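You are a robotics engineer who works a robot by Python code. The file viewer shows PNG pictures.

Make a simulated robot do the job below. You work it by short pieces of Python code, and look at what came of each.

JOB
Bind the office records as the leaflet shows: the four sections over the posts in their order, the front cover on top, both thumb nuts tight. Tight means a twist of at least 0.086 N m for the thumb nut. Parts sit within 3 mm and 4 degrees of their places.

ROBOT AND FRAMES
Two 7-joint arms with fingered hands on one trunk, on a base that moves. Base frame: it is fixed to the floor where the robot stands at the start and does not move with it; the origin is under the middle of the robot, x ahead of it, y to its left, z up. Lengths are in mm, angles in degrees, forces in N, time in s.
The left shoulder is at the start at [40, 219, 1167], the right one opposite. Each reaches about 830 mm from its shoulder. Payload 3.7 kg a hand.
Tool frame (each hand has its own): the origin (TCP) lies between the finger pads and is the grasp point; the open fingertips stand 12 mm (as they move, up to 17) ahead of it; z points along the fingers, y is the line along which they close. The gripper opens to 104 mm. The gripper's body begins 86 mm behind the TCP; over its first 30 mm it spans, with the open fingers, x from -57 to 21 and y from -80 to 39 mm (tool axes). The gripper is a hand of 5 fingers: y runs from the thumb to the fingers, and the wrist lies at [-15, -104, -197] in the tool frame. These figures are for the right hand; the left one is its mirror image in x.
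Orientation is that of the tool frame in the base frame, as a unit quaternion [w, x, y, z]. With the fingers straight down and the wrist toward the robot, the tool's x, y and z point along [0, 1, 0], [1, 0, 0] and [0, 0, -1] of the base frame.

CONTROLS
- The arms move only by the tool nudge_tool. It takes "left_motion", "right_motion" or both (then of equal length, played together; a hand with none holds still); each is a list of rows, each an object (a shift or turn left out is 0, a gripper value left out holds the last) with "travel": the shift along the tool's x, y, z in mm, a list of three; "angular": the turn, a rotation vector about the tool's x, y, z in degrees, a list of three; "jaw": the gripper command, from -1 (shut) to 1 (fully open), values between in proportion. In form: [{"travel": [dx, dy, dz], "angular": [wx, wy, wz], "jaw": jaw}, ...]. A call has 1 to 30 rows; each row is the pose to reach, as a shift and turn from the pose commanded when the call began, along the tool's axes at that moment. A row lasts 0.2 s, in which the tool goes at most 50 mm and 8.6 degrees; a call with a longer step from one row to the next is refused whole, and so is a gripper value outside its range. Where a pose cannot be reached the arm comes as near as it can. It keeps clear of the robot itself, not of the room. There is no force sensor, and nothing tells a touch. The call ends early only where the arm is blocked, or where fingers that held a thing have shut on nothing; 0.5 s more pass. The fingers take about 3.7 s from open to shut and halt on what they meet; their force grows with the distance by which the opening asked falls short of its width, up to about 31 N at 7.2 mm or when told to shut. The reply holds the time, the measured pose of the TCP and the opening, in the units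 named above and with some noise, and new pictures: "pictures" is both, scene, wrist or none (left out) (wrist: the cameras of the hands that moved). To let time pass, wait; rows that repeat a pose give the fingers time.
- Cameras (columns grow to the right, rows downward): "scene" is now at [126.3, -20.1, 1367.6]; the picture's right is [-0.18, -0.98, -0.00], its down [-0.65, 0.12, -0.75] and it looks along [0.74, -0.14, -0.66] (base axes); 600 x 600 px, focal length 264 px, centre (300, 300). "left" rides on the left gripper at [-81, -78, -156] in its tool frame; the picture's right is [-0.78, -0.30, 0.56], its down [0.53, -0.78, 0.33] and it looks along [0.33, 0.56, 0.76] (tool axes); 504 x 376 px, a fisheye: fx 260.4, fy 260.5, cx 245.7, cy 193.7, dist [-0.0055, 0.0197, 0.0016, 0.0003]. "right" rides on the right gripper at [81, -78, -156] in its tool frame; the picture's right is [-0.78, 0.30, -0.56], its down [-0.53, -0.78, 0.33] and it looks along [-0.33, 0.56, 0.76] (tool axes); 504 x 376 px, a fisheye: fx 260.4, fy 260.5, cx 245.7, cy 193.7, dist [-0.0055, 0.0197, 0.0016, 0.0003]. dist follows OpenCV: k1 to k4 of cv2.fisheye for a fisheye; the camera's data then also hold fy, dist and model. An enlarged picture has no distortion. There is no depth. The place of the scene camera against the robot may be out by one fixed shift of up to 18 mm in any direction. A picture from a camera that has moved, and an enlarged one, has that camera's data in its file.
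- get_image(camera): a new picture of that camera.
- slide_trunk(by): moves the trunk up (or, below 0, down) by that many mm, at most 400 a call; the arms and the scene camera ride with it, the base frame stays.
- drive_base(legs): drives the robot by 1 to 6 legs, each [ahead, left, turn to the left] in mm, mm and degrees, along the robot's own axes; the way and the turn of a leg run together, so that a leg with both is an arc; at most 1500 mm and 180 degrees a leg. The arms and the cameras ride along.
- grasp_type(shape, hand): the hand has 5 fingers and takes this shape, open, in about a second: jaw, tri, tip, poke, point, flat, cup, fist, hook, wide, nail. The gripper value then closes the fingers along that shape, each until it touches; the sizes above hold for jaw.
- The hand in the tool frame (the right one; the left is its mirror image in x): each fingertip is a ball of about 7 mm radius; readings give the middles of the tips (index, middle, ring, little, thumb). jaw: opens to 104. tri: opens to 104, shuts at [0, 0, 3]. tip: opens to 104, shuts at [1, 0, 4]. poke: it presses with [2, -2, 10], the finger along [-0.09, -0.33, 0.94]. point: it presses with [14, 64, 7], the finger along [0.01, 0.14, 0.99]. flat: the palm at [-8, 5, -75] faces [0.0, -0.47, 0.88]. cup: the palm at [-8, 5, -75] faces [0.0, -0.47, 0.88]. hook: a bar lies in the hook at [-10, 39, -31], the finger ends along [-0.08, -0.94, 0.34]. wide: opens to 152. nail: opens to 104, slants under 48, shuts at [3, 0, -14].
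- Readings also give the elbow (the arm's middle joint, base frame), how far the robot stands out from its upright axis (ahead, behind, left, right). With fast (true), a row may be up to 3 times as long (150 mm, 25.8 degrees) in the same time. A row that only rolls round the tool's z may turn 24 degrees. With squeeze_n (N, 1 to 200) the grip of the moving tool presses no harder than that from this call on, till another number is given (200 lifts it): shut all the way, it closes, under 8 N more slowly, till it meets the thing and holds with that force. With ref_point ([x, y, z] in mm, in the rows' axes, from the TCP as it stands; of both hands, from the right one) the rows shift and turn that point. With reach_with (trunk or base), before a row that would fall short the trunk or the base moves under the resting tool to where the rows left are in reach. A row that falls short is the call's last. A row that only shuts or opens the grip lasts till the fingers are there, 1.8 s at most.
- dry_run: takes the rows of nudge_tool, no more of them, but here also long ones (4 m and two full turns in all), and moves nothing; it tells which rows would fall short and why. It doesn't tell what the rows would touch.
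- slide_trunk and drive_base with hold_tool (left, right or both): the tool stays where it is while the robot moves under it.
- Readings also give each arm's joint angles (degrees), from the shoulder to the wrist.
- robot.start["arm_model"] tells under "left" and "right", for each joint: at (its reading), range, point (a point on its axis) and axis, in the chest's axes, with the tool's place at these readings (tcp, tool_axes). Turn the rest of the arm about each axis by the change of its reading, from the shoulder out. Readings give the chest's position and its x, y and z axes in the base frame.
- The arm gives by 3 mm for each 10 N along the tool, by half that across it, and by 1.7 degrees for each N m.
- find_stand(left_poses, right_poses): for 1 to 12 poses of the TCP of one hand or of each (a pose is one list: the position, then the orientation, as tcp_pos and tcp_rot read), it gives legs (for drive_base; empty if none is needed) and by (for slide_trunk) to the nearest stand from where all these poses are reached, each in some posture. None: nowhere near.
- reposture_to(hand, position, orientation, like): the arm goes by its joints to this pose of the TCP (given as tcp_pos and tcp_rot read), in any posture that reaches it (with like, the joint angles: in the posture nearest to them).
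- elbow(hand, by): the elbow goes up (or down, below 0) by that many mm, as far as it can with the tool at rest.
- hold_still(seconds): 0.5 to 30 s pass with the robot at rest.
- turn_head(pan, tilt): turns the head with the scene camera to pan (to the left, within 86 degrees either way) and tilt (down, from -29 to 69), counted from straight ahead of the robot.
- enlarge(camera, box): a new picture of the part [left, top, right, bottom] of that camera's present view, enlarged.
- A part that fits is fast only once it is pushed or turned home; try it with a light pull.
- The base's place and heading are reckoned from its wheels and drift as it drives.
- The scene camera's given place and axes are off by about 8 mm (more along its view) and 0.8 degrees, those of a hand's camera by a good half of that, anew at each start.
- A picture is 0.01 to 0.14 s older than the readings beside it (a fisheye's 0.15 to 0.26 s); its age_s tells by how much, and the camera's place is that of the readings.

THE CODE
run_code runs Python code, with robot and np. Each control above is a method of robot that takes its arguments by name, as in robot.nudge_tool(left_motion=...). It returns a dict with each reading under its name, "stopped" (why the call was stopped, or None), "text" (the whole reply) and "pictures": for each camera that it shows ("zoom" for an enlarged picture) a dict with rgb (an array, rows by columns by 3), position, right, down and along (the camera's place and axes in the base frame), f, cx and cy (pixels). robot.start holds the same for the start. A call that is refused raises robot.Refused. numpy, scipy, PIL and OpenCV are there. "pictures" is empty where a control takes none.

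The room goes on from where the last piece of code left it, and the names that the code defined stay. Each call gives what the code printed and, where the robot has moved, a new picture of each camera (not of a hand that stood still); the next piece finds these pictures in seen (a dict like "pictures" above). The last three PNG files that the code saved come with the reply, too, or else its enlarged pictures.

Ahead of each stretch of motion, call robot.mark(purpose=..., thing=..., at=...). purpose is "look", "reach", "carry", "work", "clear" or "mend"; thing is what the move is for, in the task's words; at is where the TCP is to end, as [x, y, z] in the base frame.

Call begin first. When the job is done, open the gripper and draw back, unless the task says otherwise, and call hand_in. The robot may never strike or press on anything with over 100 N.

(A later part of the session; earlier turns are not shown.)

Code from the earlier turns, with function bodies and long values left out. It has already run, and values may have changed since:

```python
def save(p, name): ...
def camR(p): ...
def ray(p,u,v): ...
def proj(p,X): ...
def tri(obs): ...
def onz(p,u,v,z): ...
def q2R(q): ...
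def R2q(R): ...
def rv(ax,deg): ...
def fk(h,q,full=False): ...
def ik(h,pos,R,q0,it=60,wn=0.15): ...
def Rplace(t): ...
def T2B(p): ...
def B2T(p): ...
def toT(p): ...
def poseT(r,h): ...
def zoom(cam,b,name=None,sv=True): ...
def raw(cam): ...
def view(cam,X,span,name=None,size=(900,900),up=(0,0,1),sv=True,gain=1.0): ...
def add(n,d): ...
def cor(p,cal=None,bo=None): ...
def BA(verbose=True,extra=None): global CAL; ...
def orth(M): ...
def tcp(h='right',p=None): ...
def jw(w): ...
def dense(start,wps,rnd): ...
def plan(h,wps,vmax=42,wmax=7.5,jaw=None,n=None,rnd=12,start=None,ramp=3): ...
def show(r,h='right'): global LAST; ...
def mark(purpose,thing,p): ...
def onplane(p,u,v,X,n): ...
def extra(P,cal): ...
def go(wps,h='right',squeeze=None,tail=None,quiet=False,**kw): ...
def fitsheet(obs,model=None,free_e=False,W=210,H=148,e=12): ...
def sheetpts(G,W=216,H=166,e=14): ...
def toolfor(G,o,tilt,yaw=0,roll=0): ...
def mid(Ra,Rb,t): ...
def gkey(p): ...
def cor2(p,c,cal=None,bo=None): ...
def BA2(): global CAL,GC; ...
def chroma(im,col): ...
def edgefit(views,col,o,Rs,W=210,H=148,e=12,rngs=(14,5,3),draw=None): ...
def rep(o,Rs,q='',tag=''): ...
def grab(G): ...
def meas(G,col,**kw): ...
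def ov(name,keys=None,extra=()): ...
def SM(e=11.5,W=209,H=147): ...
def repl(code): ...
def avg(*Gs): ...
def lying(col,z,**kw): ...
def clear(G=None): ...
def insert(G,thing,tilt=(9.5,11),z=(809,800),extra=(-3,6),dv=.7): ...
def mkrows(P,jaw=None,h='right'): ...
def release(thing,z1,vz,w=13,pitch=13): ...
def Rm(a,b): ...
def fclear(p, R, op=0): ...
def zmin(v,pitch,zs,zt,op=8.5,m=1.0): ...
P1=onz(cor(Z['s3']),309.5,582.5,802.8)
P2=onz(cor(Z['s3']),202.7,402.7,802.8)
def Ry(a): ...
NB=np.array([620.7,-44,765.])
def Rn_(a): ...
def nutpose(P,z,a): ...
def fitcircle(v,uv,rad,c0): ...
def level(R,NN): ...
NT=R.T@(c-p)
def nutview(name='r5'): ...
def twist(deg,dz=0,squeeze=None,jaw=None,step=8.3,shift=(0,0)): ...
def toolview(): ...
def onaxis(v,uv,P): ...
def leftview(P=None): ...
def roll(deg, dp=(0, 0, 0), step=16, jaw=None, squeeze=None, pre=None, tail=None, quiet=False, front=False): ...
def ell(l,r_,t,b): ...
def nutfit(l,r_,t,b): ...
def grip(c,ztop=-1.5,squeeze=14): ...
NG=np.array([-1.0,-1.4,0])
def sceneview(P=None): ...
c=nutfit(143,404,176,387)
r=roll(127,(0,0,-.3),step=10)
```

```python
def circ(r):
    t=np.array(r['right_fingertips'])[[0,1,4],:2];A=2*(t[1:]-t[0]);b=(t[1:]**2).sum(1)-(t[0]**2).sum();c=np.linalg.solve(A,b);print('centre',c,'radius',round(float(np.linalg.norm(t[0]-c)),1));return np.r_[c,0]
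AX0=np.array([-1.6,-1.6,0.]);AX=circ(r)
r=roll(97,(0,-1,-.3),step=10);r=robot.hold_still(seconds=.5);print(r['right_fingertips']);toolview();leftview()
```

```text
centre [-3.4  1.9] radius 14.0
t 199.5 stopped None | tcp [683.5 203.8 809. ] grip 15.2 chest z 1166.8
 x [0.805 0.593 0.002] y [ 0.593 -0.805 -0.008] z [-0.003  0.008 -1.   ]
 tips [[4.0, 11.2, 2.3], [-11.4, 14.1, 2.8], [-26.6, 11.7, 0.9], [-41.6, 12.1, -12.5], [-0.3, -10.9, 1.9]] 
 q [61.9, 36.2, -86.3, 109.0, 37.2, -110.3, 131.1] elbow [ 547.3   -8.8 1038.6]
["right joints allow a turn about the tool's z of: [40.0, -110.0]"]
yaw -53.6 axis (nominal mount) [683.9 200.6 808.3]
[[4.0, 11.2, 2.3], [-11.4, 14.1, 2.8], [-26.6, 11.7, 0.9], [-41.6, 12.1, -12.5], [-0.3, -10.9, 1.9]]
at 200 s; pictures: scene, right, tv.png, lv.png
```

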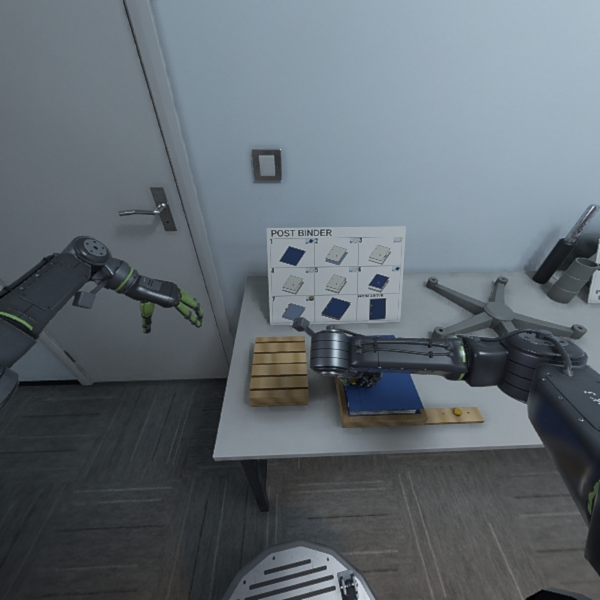

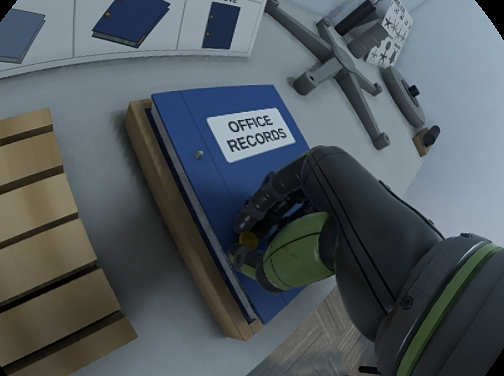

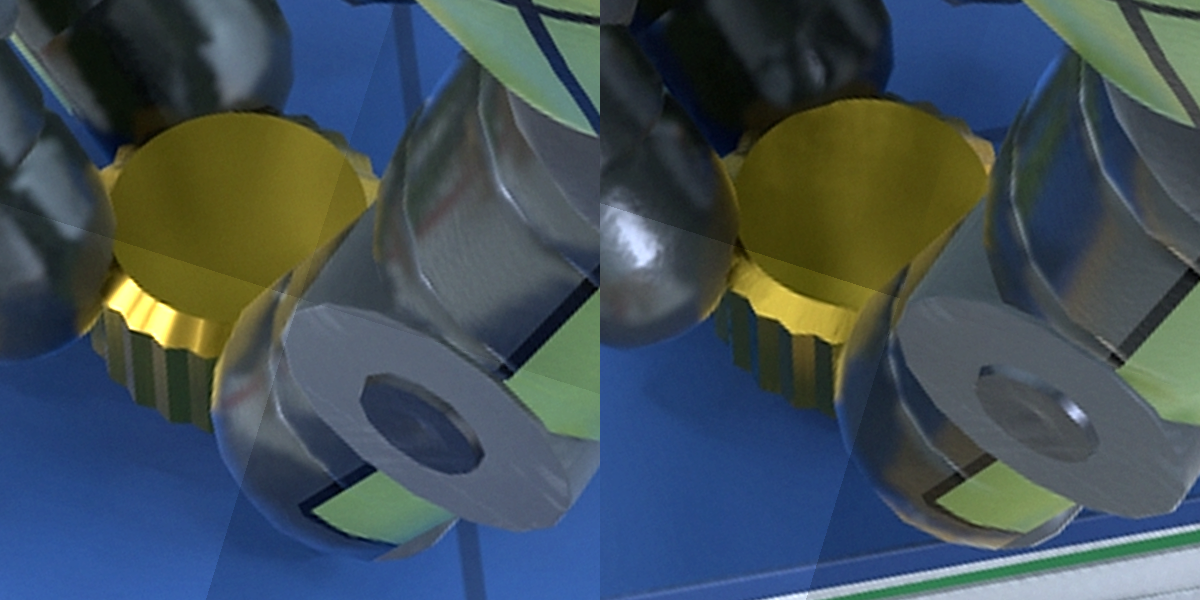

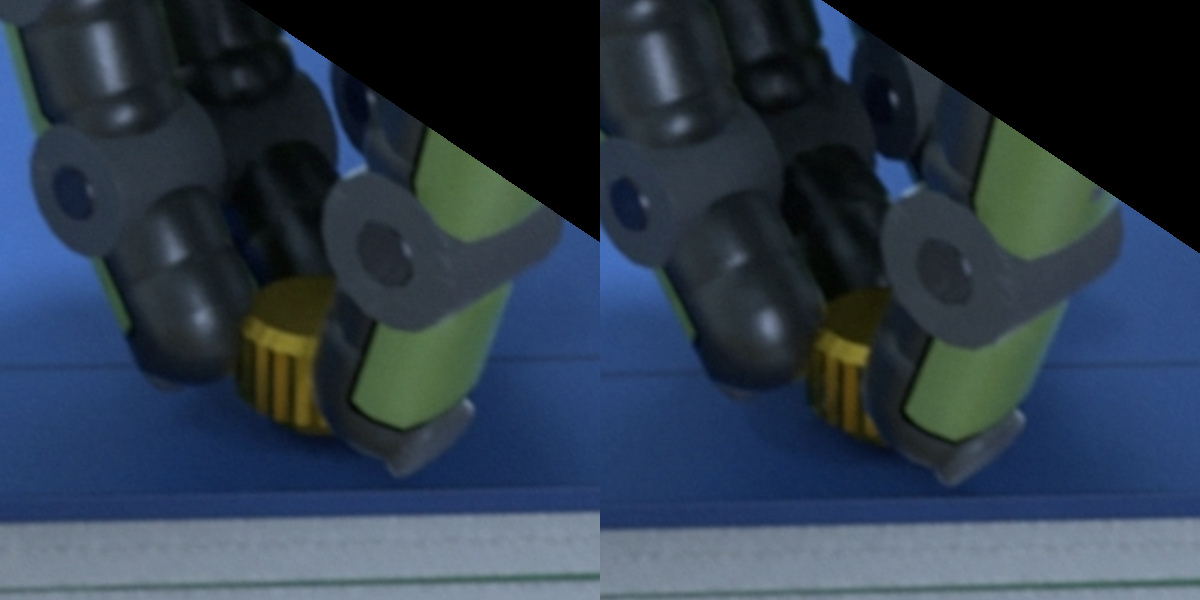

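```python
p,R=tcp();dp=R@(AX-AX0)+[0,0,1];AX=AX0.copy();print(dp)
r=roll(-248,dp,front=True,pre=[jw(30)]);toolview()
```

```text
[ 0.7 -3.9  1. ]
t 205.0 stopped None | tcp [685.  200.5 809.1] grip 30.3 chest z 1166.5
 x [ 0.241 -0.971 -0.006] y [-0.971 -0.241 -0.002] z [ 0.     0.006 -1.   ]
 tips [[5.8, 21.9, 5.1], [-11.1, 22.7, 3.9], [-26.9, 21.7, 1.5], [-42.2, 24.5, -12.3], [-0.1, -22.9, 3.0]] 
 q [81.5, 27.5, -106.7, 68.6, 111.4, -98.5, -146.5] elbow [ 590.7   40.1 1121.2]
["right joints allow a turn about the tool's z of: [120.0, -40.0]"]
yaw -166.1 axis (nominal mount) [685.7 200.5 808.4]
at 205 s; pictures: scene, right, tv.png
```

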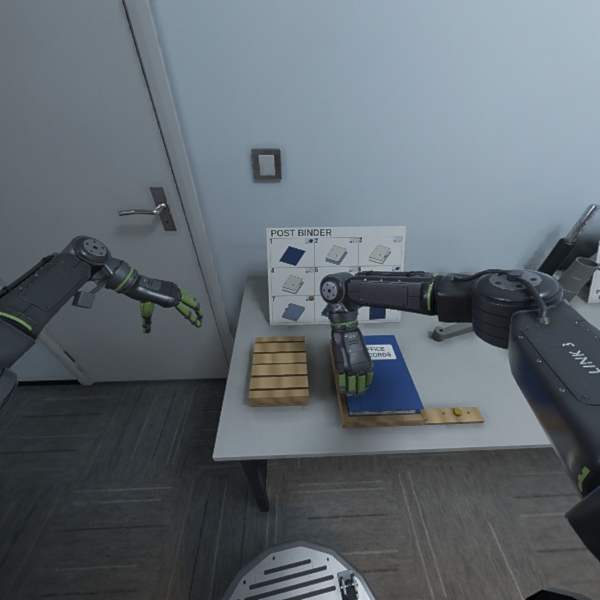

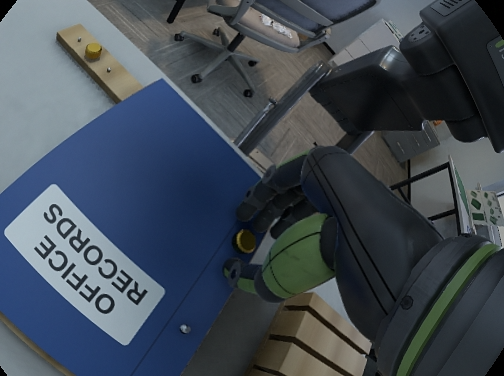

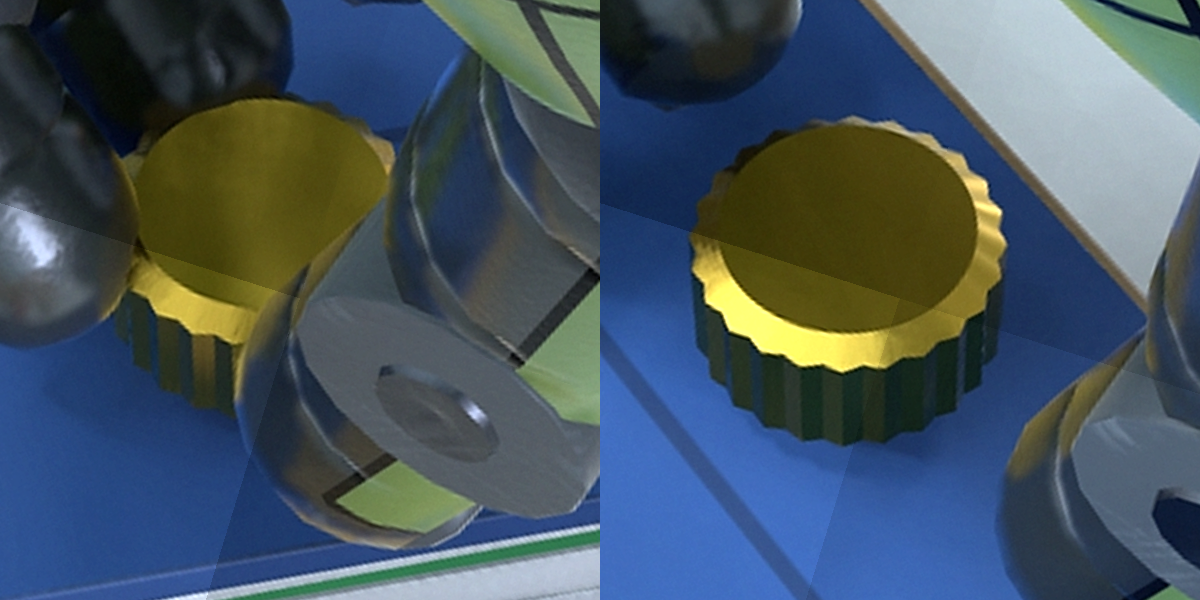

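```python
c=nutfit(118,378,125,333)
c[2]=809.3
r=grip(c,ztop=0,squeeze=15);toolview()
a=circ(r);AX=(a+AX0)/2 if np.linalg.norm(a-AX0)<1.5 else a+[.5,0,0]
r=roll(142,(0,0,-.2),step=10);toolview();sceneview()
```

```text
[683.4 202.2 810.2] [-2.1  1.1 -1. ] tilt [-0.1  0.4] 0.0
t 206.9 stopped None | tcp [682.2 200.1 809.6] grip 8.1 chest z 1166.5
 x [ 0.236 -0.972 -0.004] y [-0.972 -0.236 -0.002] z [ 0.001  0.004 -1.   ]
 tips [[6.4, 9.5, 3.3], [-10.9, 10.1, 3.3], [-28.5, 3.8, 0.2], [-43.5, 5.6, -12.1], [1.7, -15.1, 2.6]] 
 q [81.5, 27.8, -106.7, 69.4, 111.4, -98.4, -145.7] elbow [ 585.5   41.  1116.8]
["right joints allow a turn about the tool's z of: [120.0, -40.0]"]
centre [-2.6 -1.5] radius 14.3
t 210.8 stopped None | tcp [681.4 201.5 810.7] grip 6.6 chest z 1165.3
 x [-0.785  0.619  0.001] y [0.619 0.785 0.   ] z [-0.     0.001 -1.   ]
 tips [[6.7, 8.4, 3.7], [-10.9, 10.1, 3.3], [-28.5, 3.8, 0.2], [-43.5, 5.6, -12.1], [1.7, -13.8, 2.7]] 
 q [85.4, 60.8, -116.1, 112.4, 59.9, -27.5, 23.3] elbow [ 494.7 -112.2 1144.2]
["right joints allow a turn about the tool's z of: [150.0, 0.0]"]
yaw 51.7 axis (nominal mount) [681.2 200.7 810. ]
at 211 s; pictures: scene, right, tv.png, sv.png
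```

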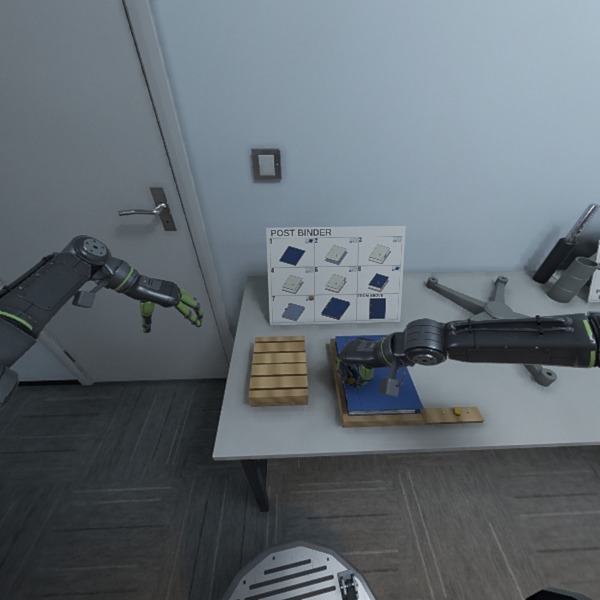

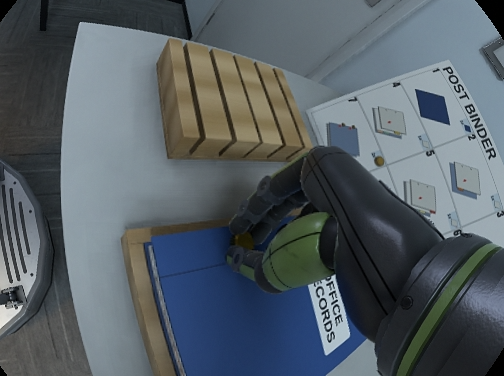

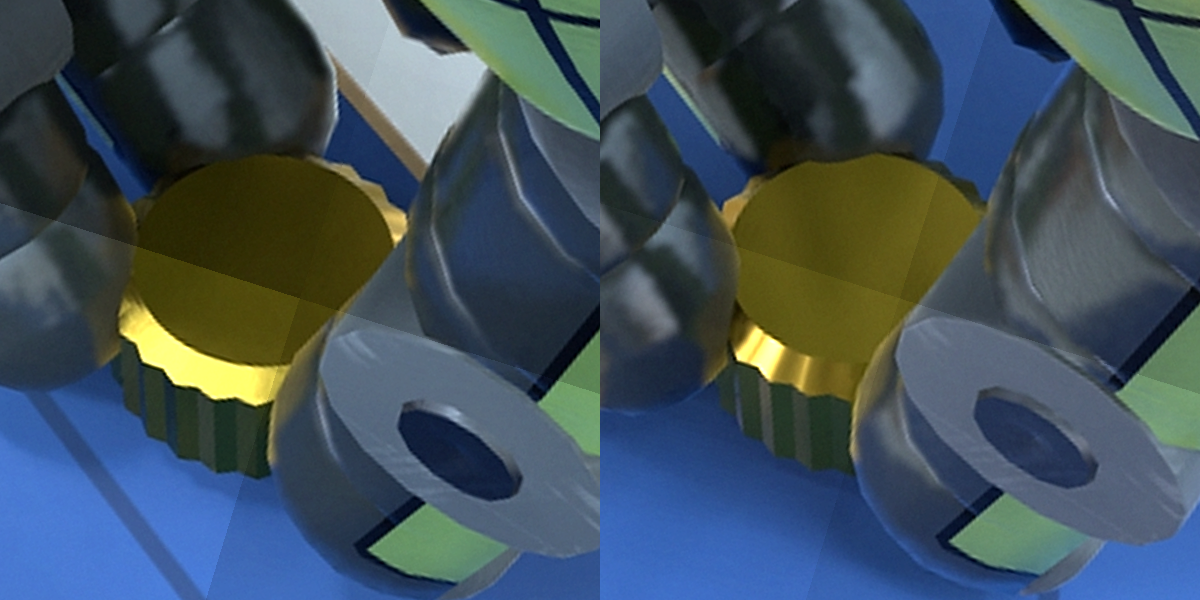

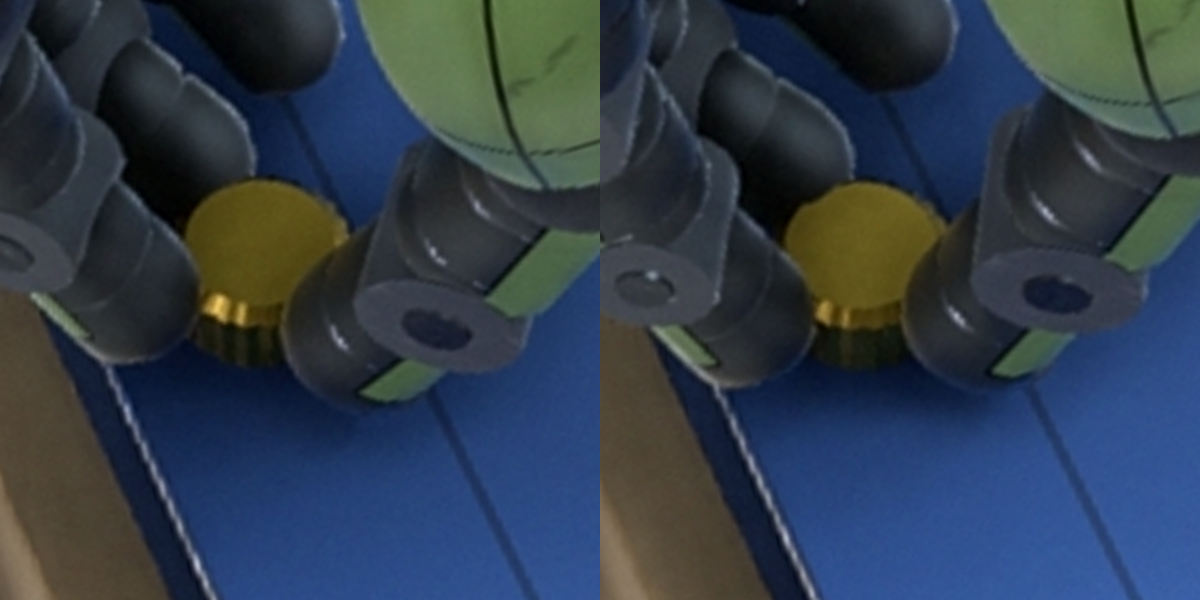

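```python
r=roll(127,(0,-.5,-.8),step=10);r=robot.hold_still(seconds=.5);print(r['right_fingertips']);toolview();leftview()
```

```text
t 214.1 stopped None | tcp [683.8 201.5 809.4] grip 6.9 chest z 1166.7
 x [0.968 0.252 0.007] y [ 0.252 -0.968 -0.006] z [ 0.006  0.008 -1.   ]
 tips [[6.1, 7.3, 4.6], [-10.9, 10.1, 3.3], [-28.5, 3.8, 0.2], [-43.5, 5.6, -12.1], [0.2, -13.8, 3.3]] 
 q [68.4, 31.8, -92.0, 100.8, 52.2, -113.4, 152.3] elbow [ 566.6   14.4 1062.9]
["right joints allow a turn about the tool's z of: [20.0, -130.0]"]
yaw -75.4 axis (nominal mount) [683.4 202.1 808.7]
[[6.1, 7.3, 4.6], [-10.9, 10.1, 3.3], [-28.5, 3.8, 0.2], [-43.5, 5.6, -12.1], [0.2, -13.8, 3.3]]
at 215 s; pictures: scene, right, tv.png, lv.png
```

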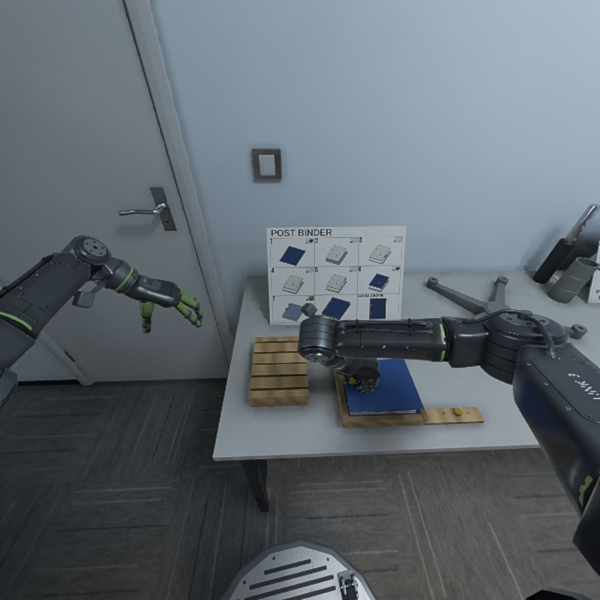

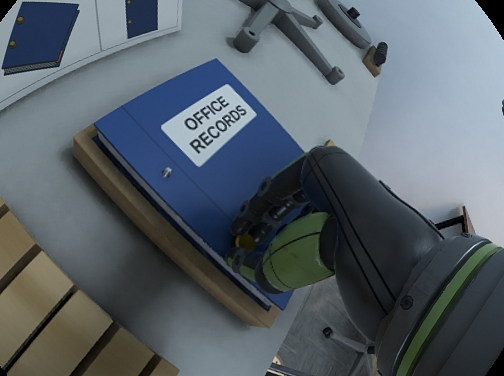

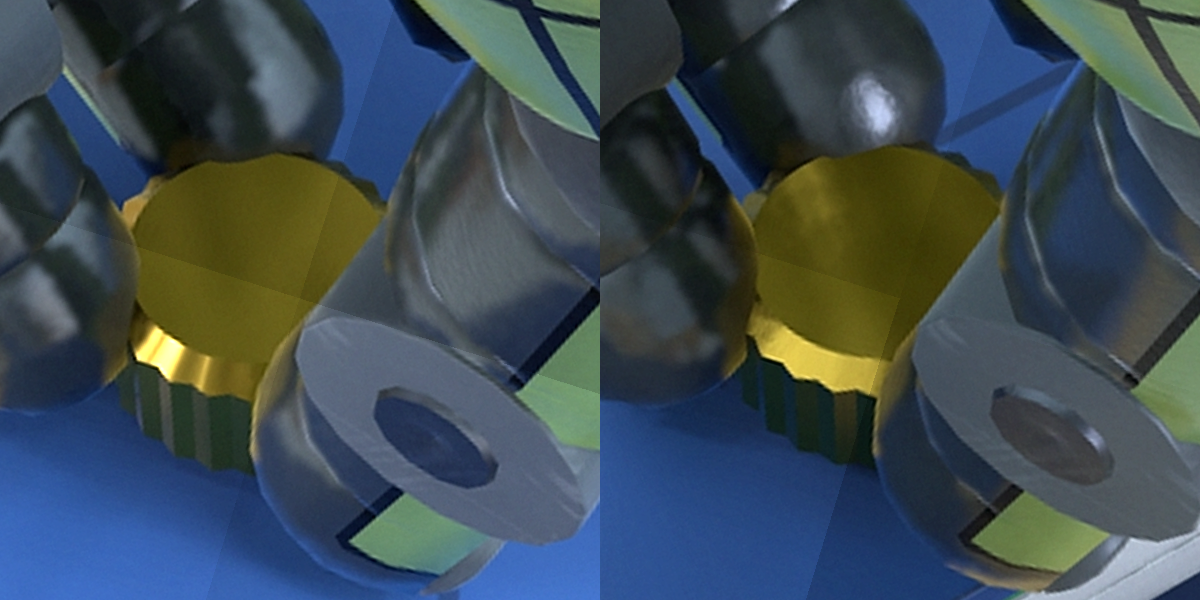

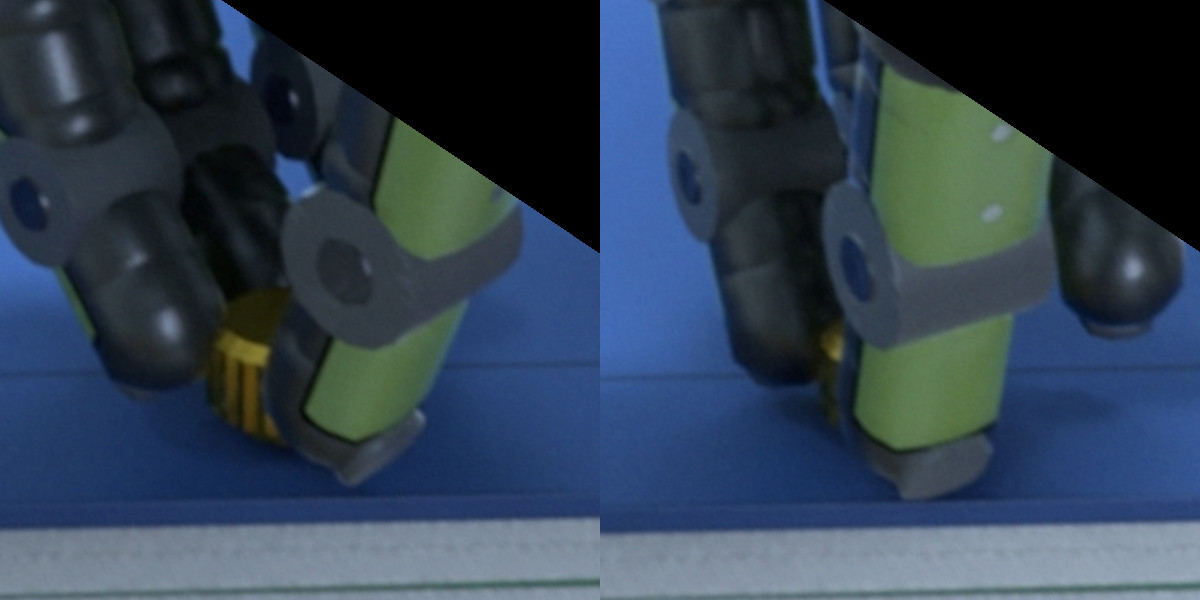

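```python
print(tcp('right'))
```

```text
(array([683.8, 201.5, 809.4]), array([[ 1. ,  0.3,  0. ],
       [ 0.3, -1. ,  0. ],
       [ 0. , -0. , -1. ]]))
at 215 s; pictures: none, as the robot has not moved
```

```python
print(NG,AX,AX0,NT,P1,P2,NB)
show(LAST)
toolview();leftview();sceneview()
```

```text
[-1.  -1.4  0. ] [-2.1 -1.6  0. ] [-1.6 -1.6  0. ] [-0.9 -1.7 -0.8] [681.5 198.1 802.8] [761.1 197.8 802.8] [620.7 -44.  765. ]
t 214.1 stopped None | tcp [683.8 201.5 809.4] grip 6.9 chest z 1166.7
 x [0.968 0.251 0.009] y [ 0.251 -0.968 -0.005] z [ 0.007  0.007 -1.   ]
 tips [[6.1, 7.3, 4.6], [-10.9, 10.1, 3.3], [-28.5, 3.8, 0.2], [-43.5, 5.6, -12.1], [0.2, -13.8, 3.3]] 
 q [68.4, 31.8, -92.0, 100.8, 52.2, -113.4, 152.3] elbow [ 566.6   14.4 1062.9]
["right joints allow a turn about the tool's z of: [20.0, -130.0]"]
at 215 s; pictures: tv.png, lv.png, sv.png
```

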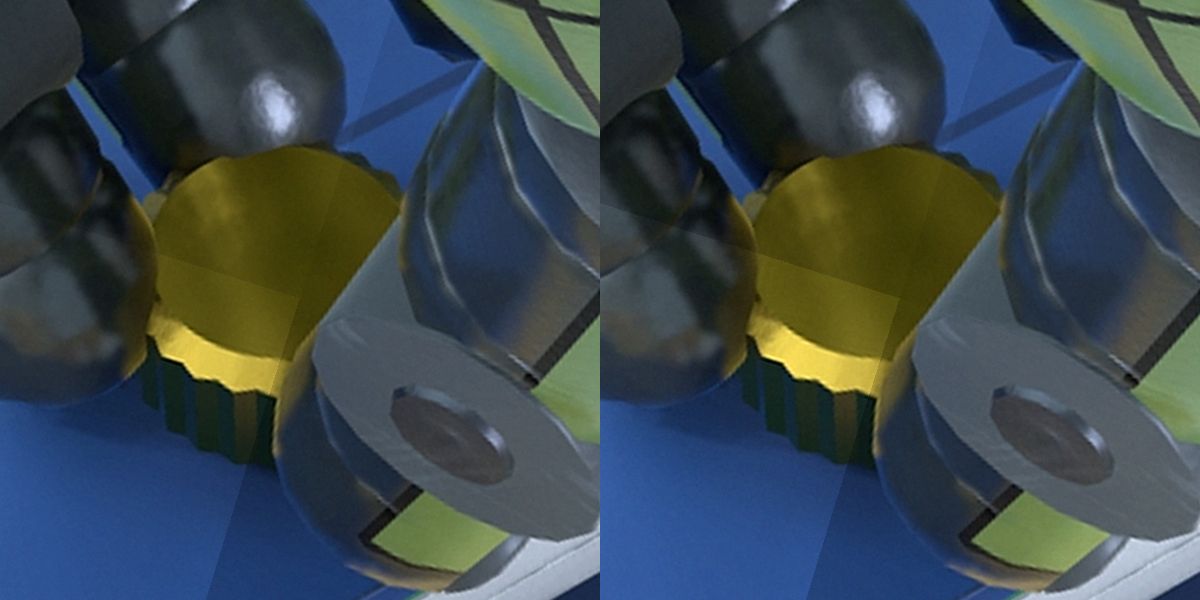

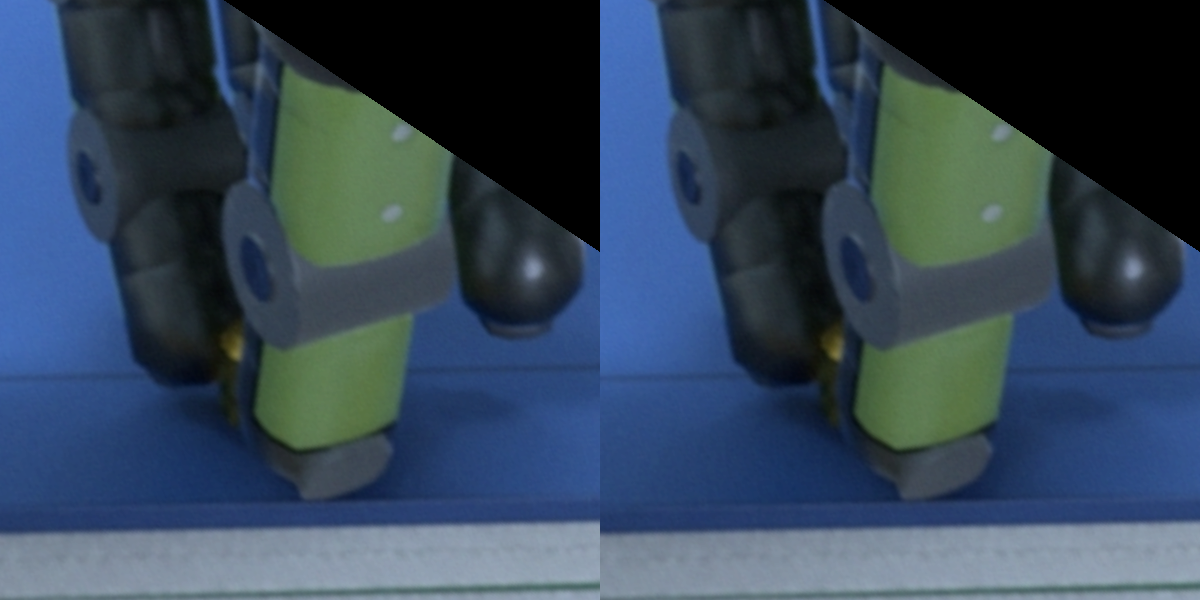

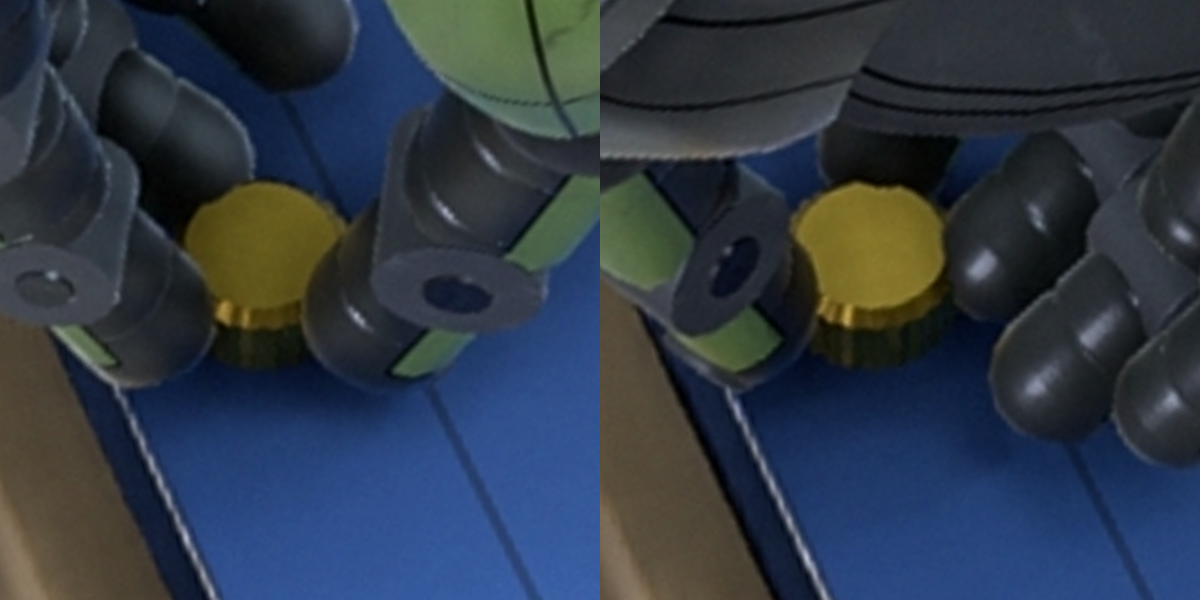

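```python
mark('work','near thumb nut',[P1[0],P1[1],809])
AX=AX0.copy()
r=roll(-268,(0,0,1),front=True,pre=[jw(30)])
toolview();leftview()
```

```text
t 220.4 stopped None | tcp [682.6 201.9 809.7] grip 29.8 chest z 1167.2
 x [ 0.226 -0.974 -0.006] y [-0.974 -0.226 -0.005] z [ 0.004  0.007 -1.   ]
 tips [[6.0, 22.3, 4.5], [-10.6, 22.1, 3.8], [-27.5, 21.9, -0.1], [-43.3, 24.1, -11.9], [0.7, -22.5, 2.8]] 
 q [85.6, 26.5, -114.3, 69.4, 117.1, -94.2, -147.0] elbow [ 593.7   43.3 1135.2]
["right joints allow a turn about the tool's z of: [120.0, -40.0]"]
yaw -166.9 axis (nominal mount) [683.3 201.9 809. ]
at 220 s; pictures: scene, right, tv.png, lv.png
```

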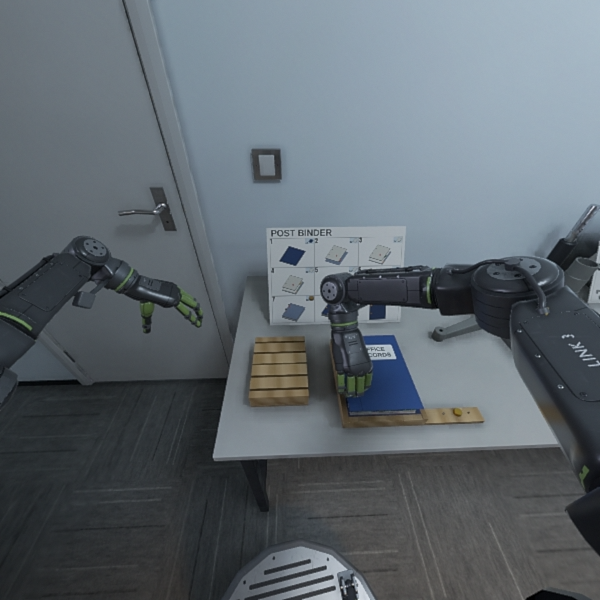

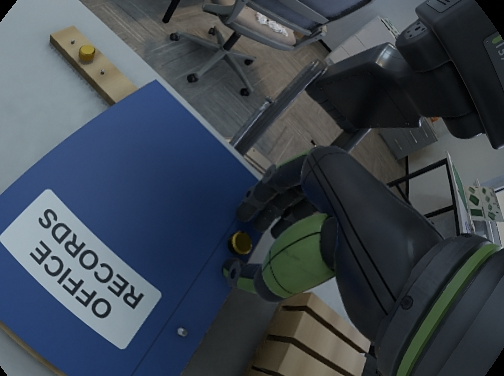

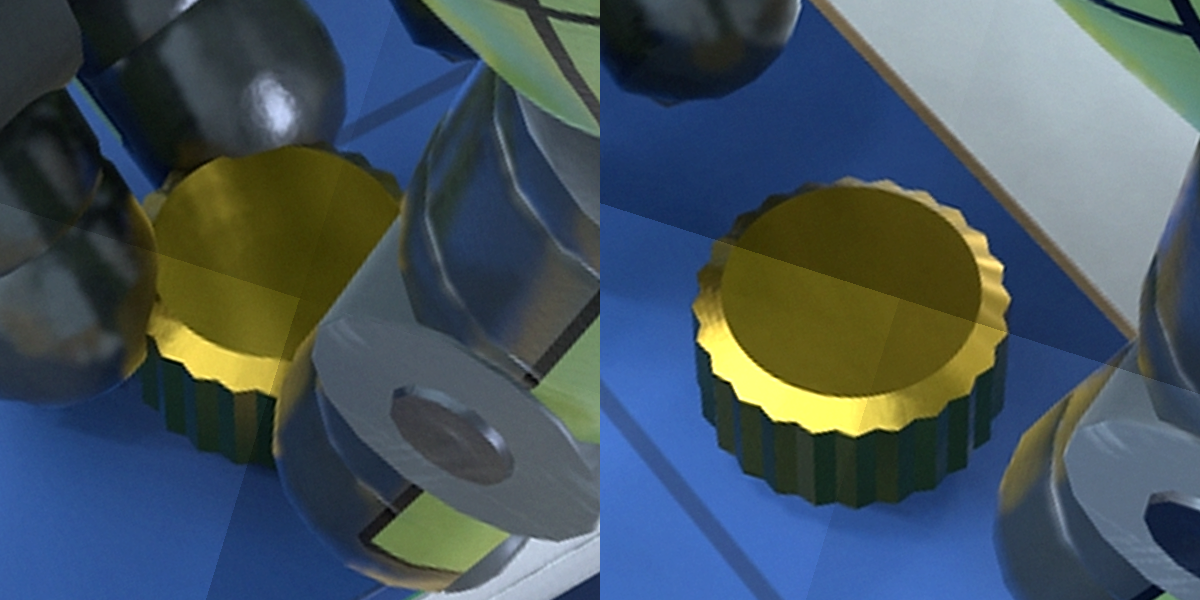

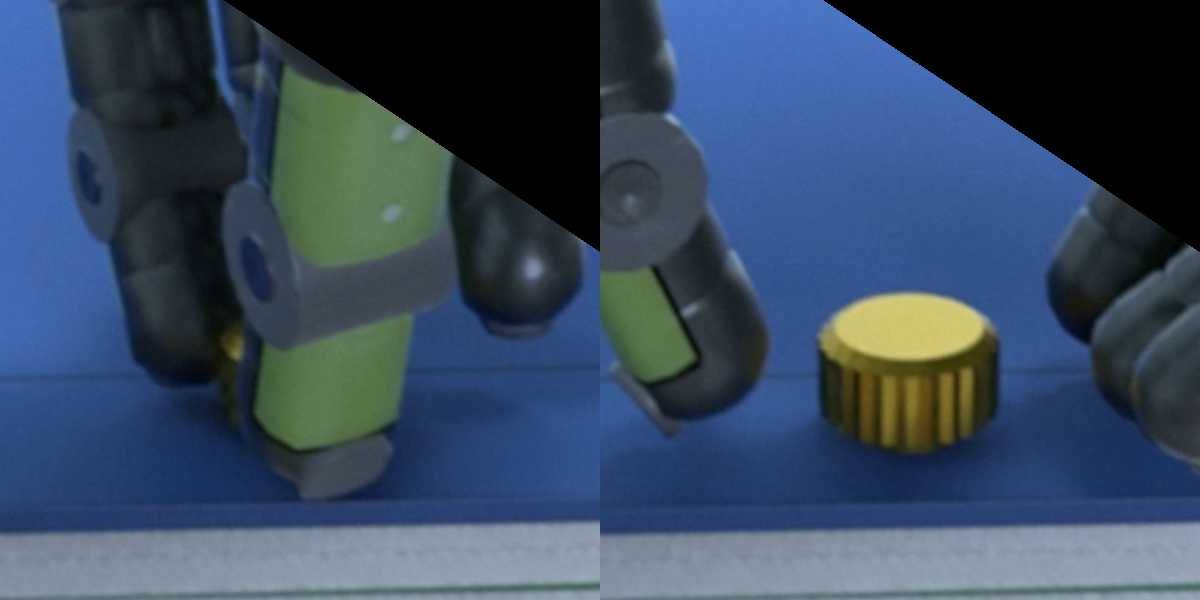

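```python
c=nutfit(122,382,185,397)
p,R=tcp()
print(c-R@[NG[0],NG[1],1.0])
```

```text
[683.6 202.3 808.7] [-0.1 -1.   1. ] tilt [0.1 0.1] 0.0
[682.5 201.  809.7]
at 220 s; pictures: none, as the robot has not moved
```

```python
r=grip(c,0.5,15)
AX=circ(r)
toolview()
```

```text
t 222.3 stopped None | tcp [684.1 200.5 810. ] grip 8.2 chest z 1166.9
 x [ 0.222 -0.975 -0.004] y [-0.975 -0.222 -0.008] z [ 0.007  0.005 -1.   ]
 tips [[6.0, 10.0, 3.3], [-11.0, 11.0, 3.8], [-28.4, 5.5, 0.0], [-43.3, 8.0, -11.6], [1.2, -13.7, 2.3]] 
 q [85.5, 26.7, -114.3, 69.4, 117.0, -94.1, -146.9] elbow [ 591.1   41.4 1137.8]
["right joints allow a turn about the tool's z of: [120.0, -40.0]"]
centre [-3.1 -0.5] radius 13.9
at 222 s; pictures: scene, right, tv.png
```

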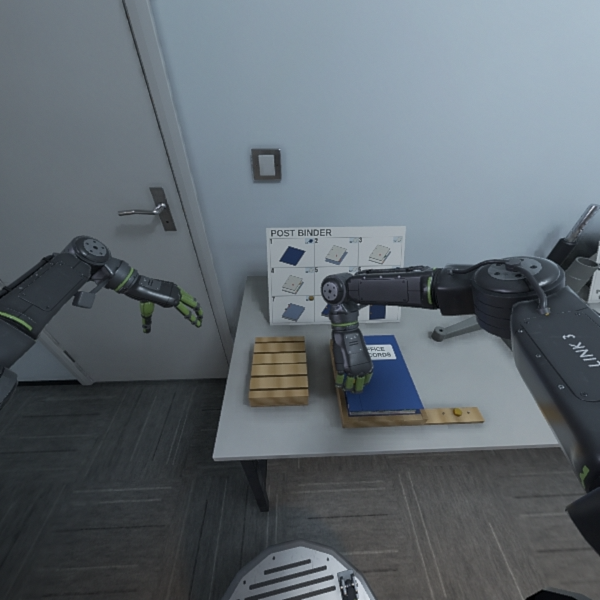

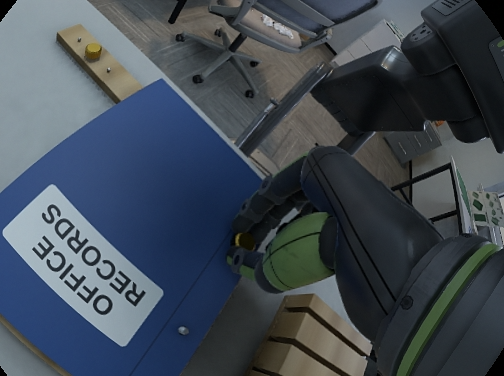

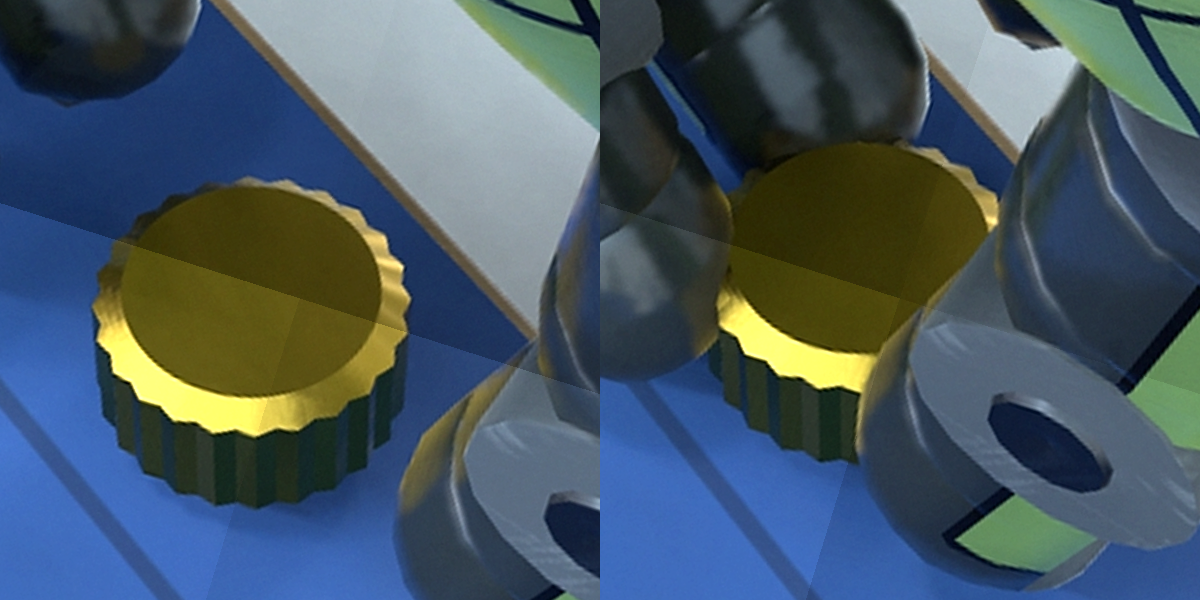

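```python
AX=np.array([-2.6,-1.0,0])
r=roll(127,(0,0,-0.7),step=10)
circ(r);toolview()
```

```text
t 225.6 stopped None | tcp [681.  201.2 808.5] grip 8.7 chest z 1167.4
 x [-0.914  0.406  0.004] y [0.406 0.914 0.007] z [-0.001  0.008 -1.   ]
 tips [[6.0, 10.0, 3.3], [-12.3, 12.3, 4.4], [-28.4, 5.5, 0.0], [-43.3, 8.0, -11.6], [1.3, -12.9, 1.6]] 
 q [95.9, 56.5, -130.0, 106.9, 94.7, -18.7, -16.9] elbow [ 510.8  -98.1 1174.4]
["right joints allow a turn about the tool's z of: [0.0, 0.0]"]
yaw 66.1 axis (nominal mount) [681.7 200.8 807.8]
centre [-4.5  0.2] radius 14.4
at 226 s; pictures: scene, right, tv.png
```

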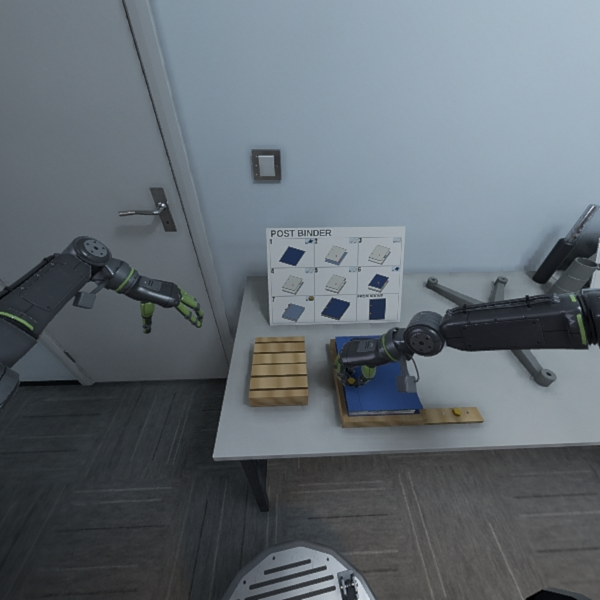

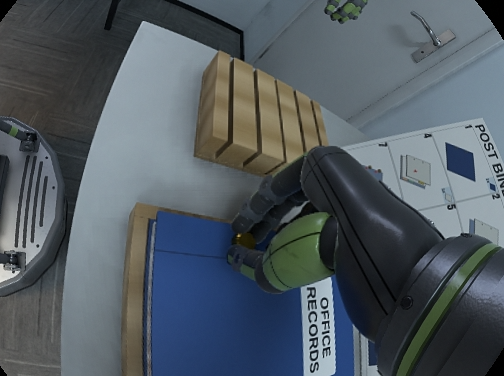

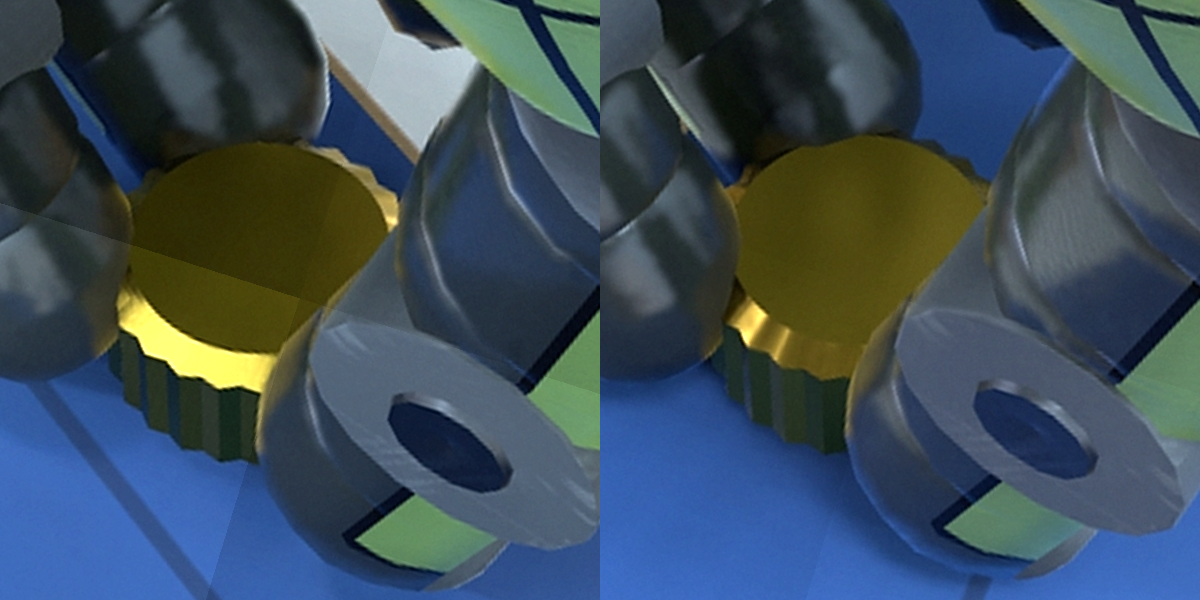

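```python
r=roll(141,(0,0,0.3),step=10)
circ(r);toolview()
```

```text
t 229.5 stopped None | tcp [686.6 200.7 814.6] grip 6.0 chest z 1166.1
 x [0.966 0.257 0.016] y [ 0.257 -0.966 -0.003] z [ 0.014  0.007 -1.   ]
 tips [[5.8, 3.9, 3.3], [-12.1, 9.4, 4.3], [-28.2, 2.8, 0.1], [-41.3, 4.6, -12.2], [3.6, -8.9, 2.4]] 
 q [70.6, 31.9, -93.8, 101.3, 53.8, -112.7, 153.2] elbow [ 568.4   15.2 1072.1]
["right joints allow a turn about the tool's z of: [20.0, -130.0]"]
yaw -75.1 axis (nominal mount) [685.8 200.6 813.9]
centre [-5.4 -0.8] radius 12.2
at 229 s; pictures: scene, right, tv.png
```

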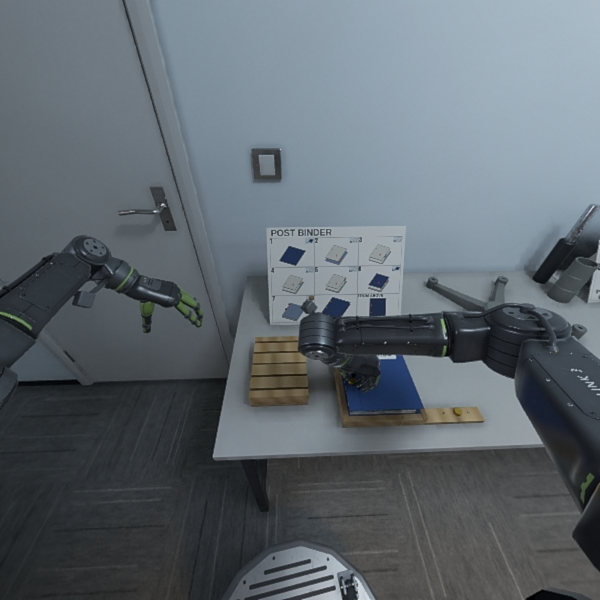

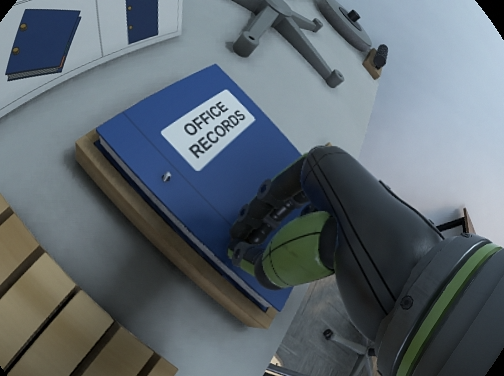

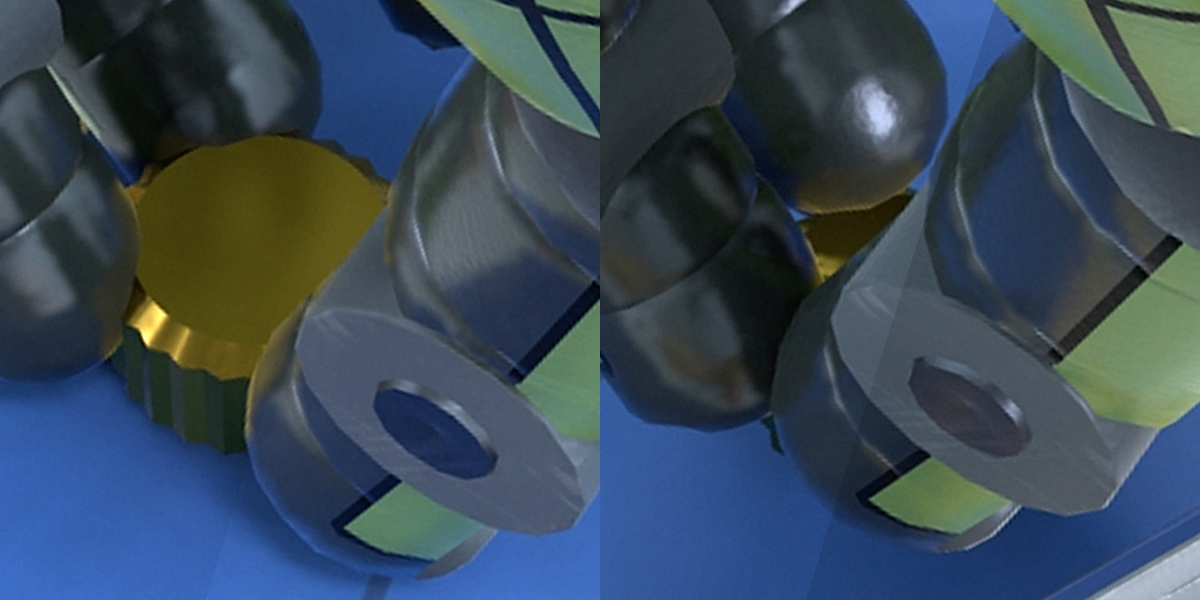

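```python
AX=AX0.copy()
r=roll(-112,(0,0,0.5),front=True,pre=[jw(30)])
toolview();leftview();sceneview()
```

```text
t 232.9 stopped None | tcp [683.5 202.6 809.7] grip 30.0 chest z 1167.2
 x [-0.605  0.797 -0.005] y [0.797 0.605 0.004] z [ 0.006 -0.002 -1.   ]
 tips [[5.9, 22.0, 4.2], [-11.1, 22.6, 4.3], [-27.7, 22.7, -0.4], [-42.4, 24.9, -12.5], [-0.7, -22.5, 2.3]] 
 q [89.6, 58.4, -122.6, 116.6, 36.8, -34.1, 59.1] elbow [ 506.9 -107.7 1156.2]
["right joints allow a turn about the tool's z of: [130.0, -20.0]"]
yaw 37.2 axis (nominal mount) [682.9 202.4 809. ]
at 233 s; pictures: scene, right, tv.png, lv.png, sv.png
```

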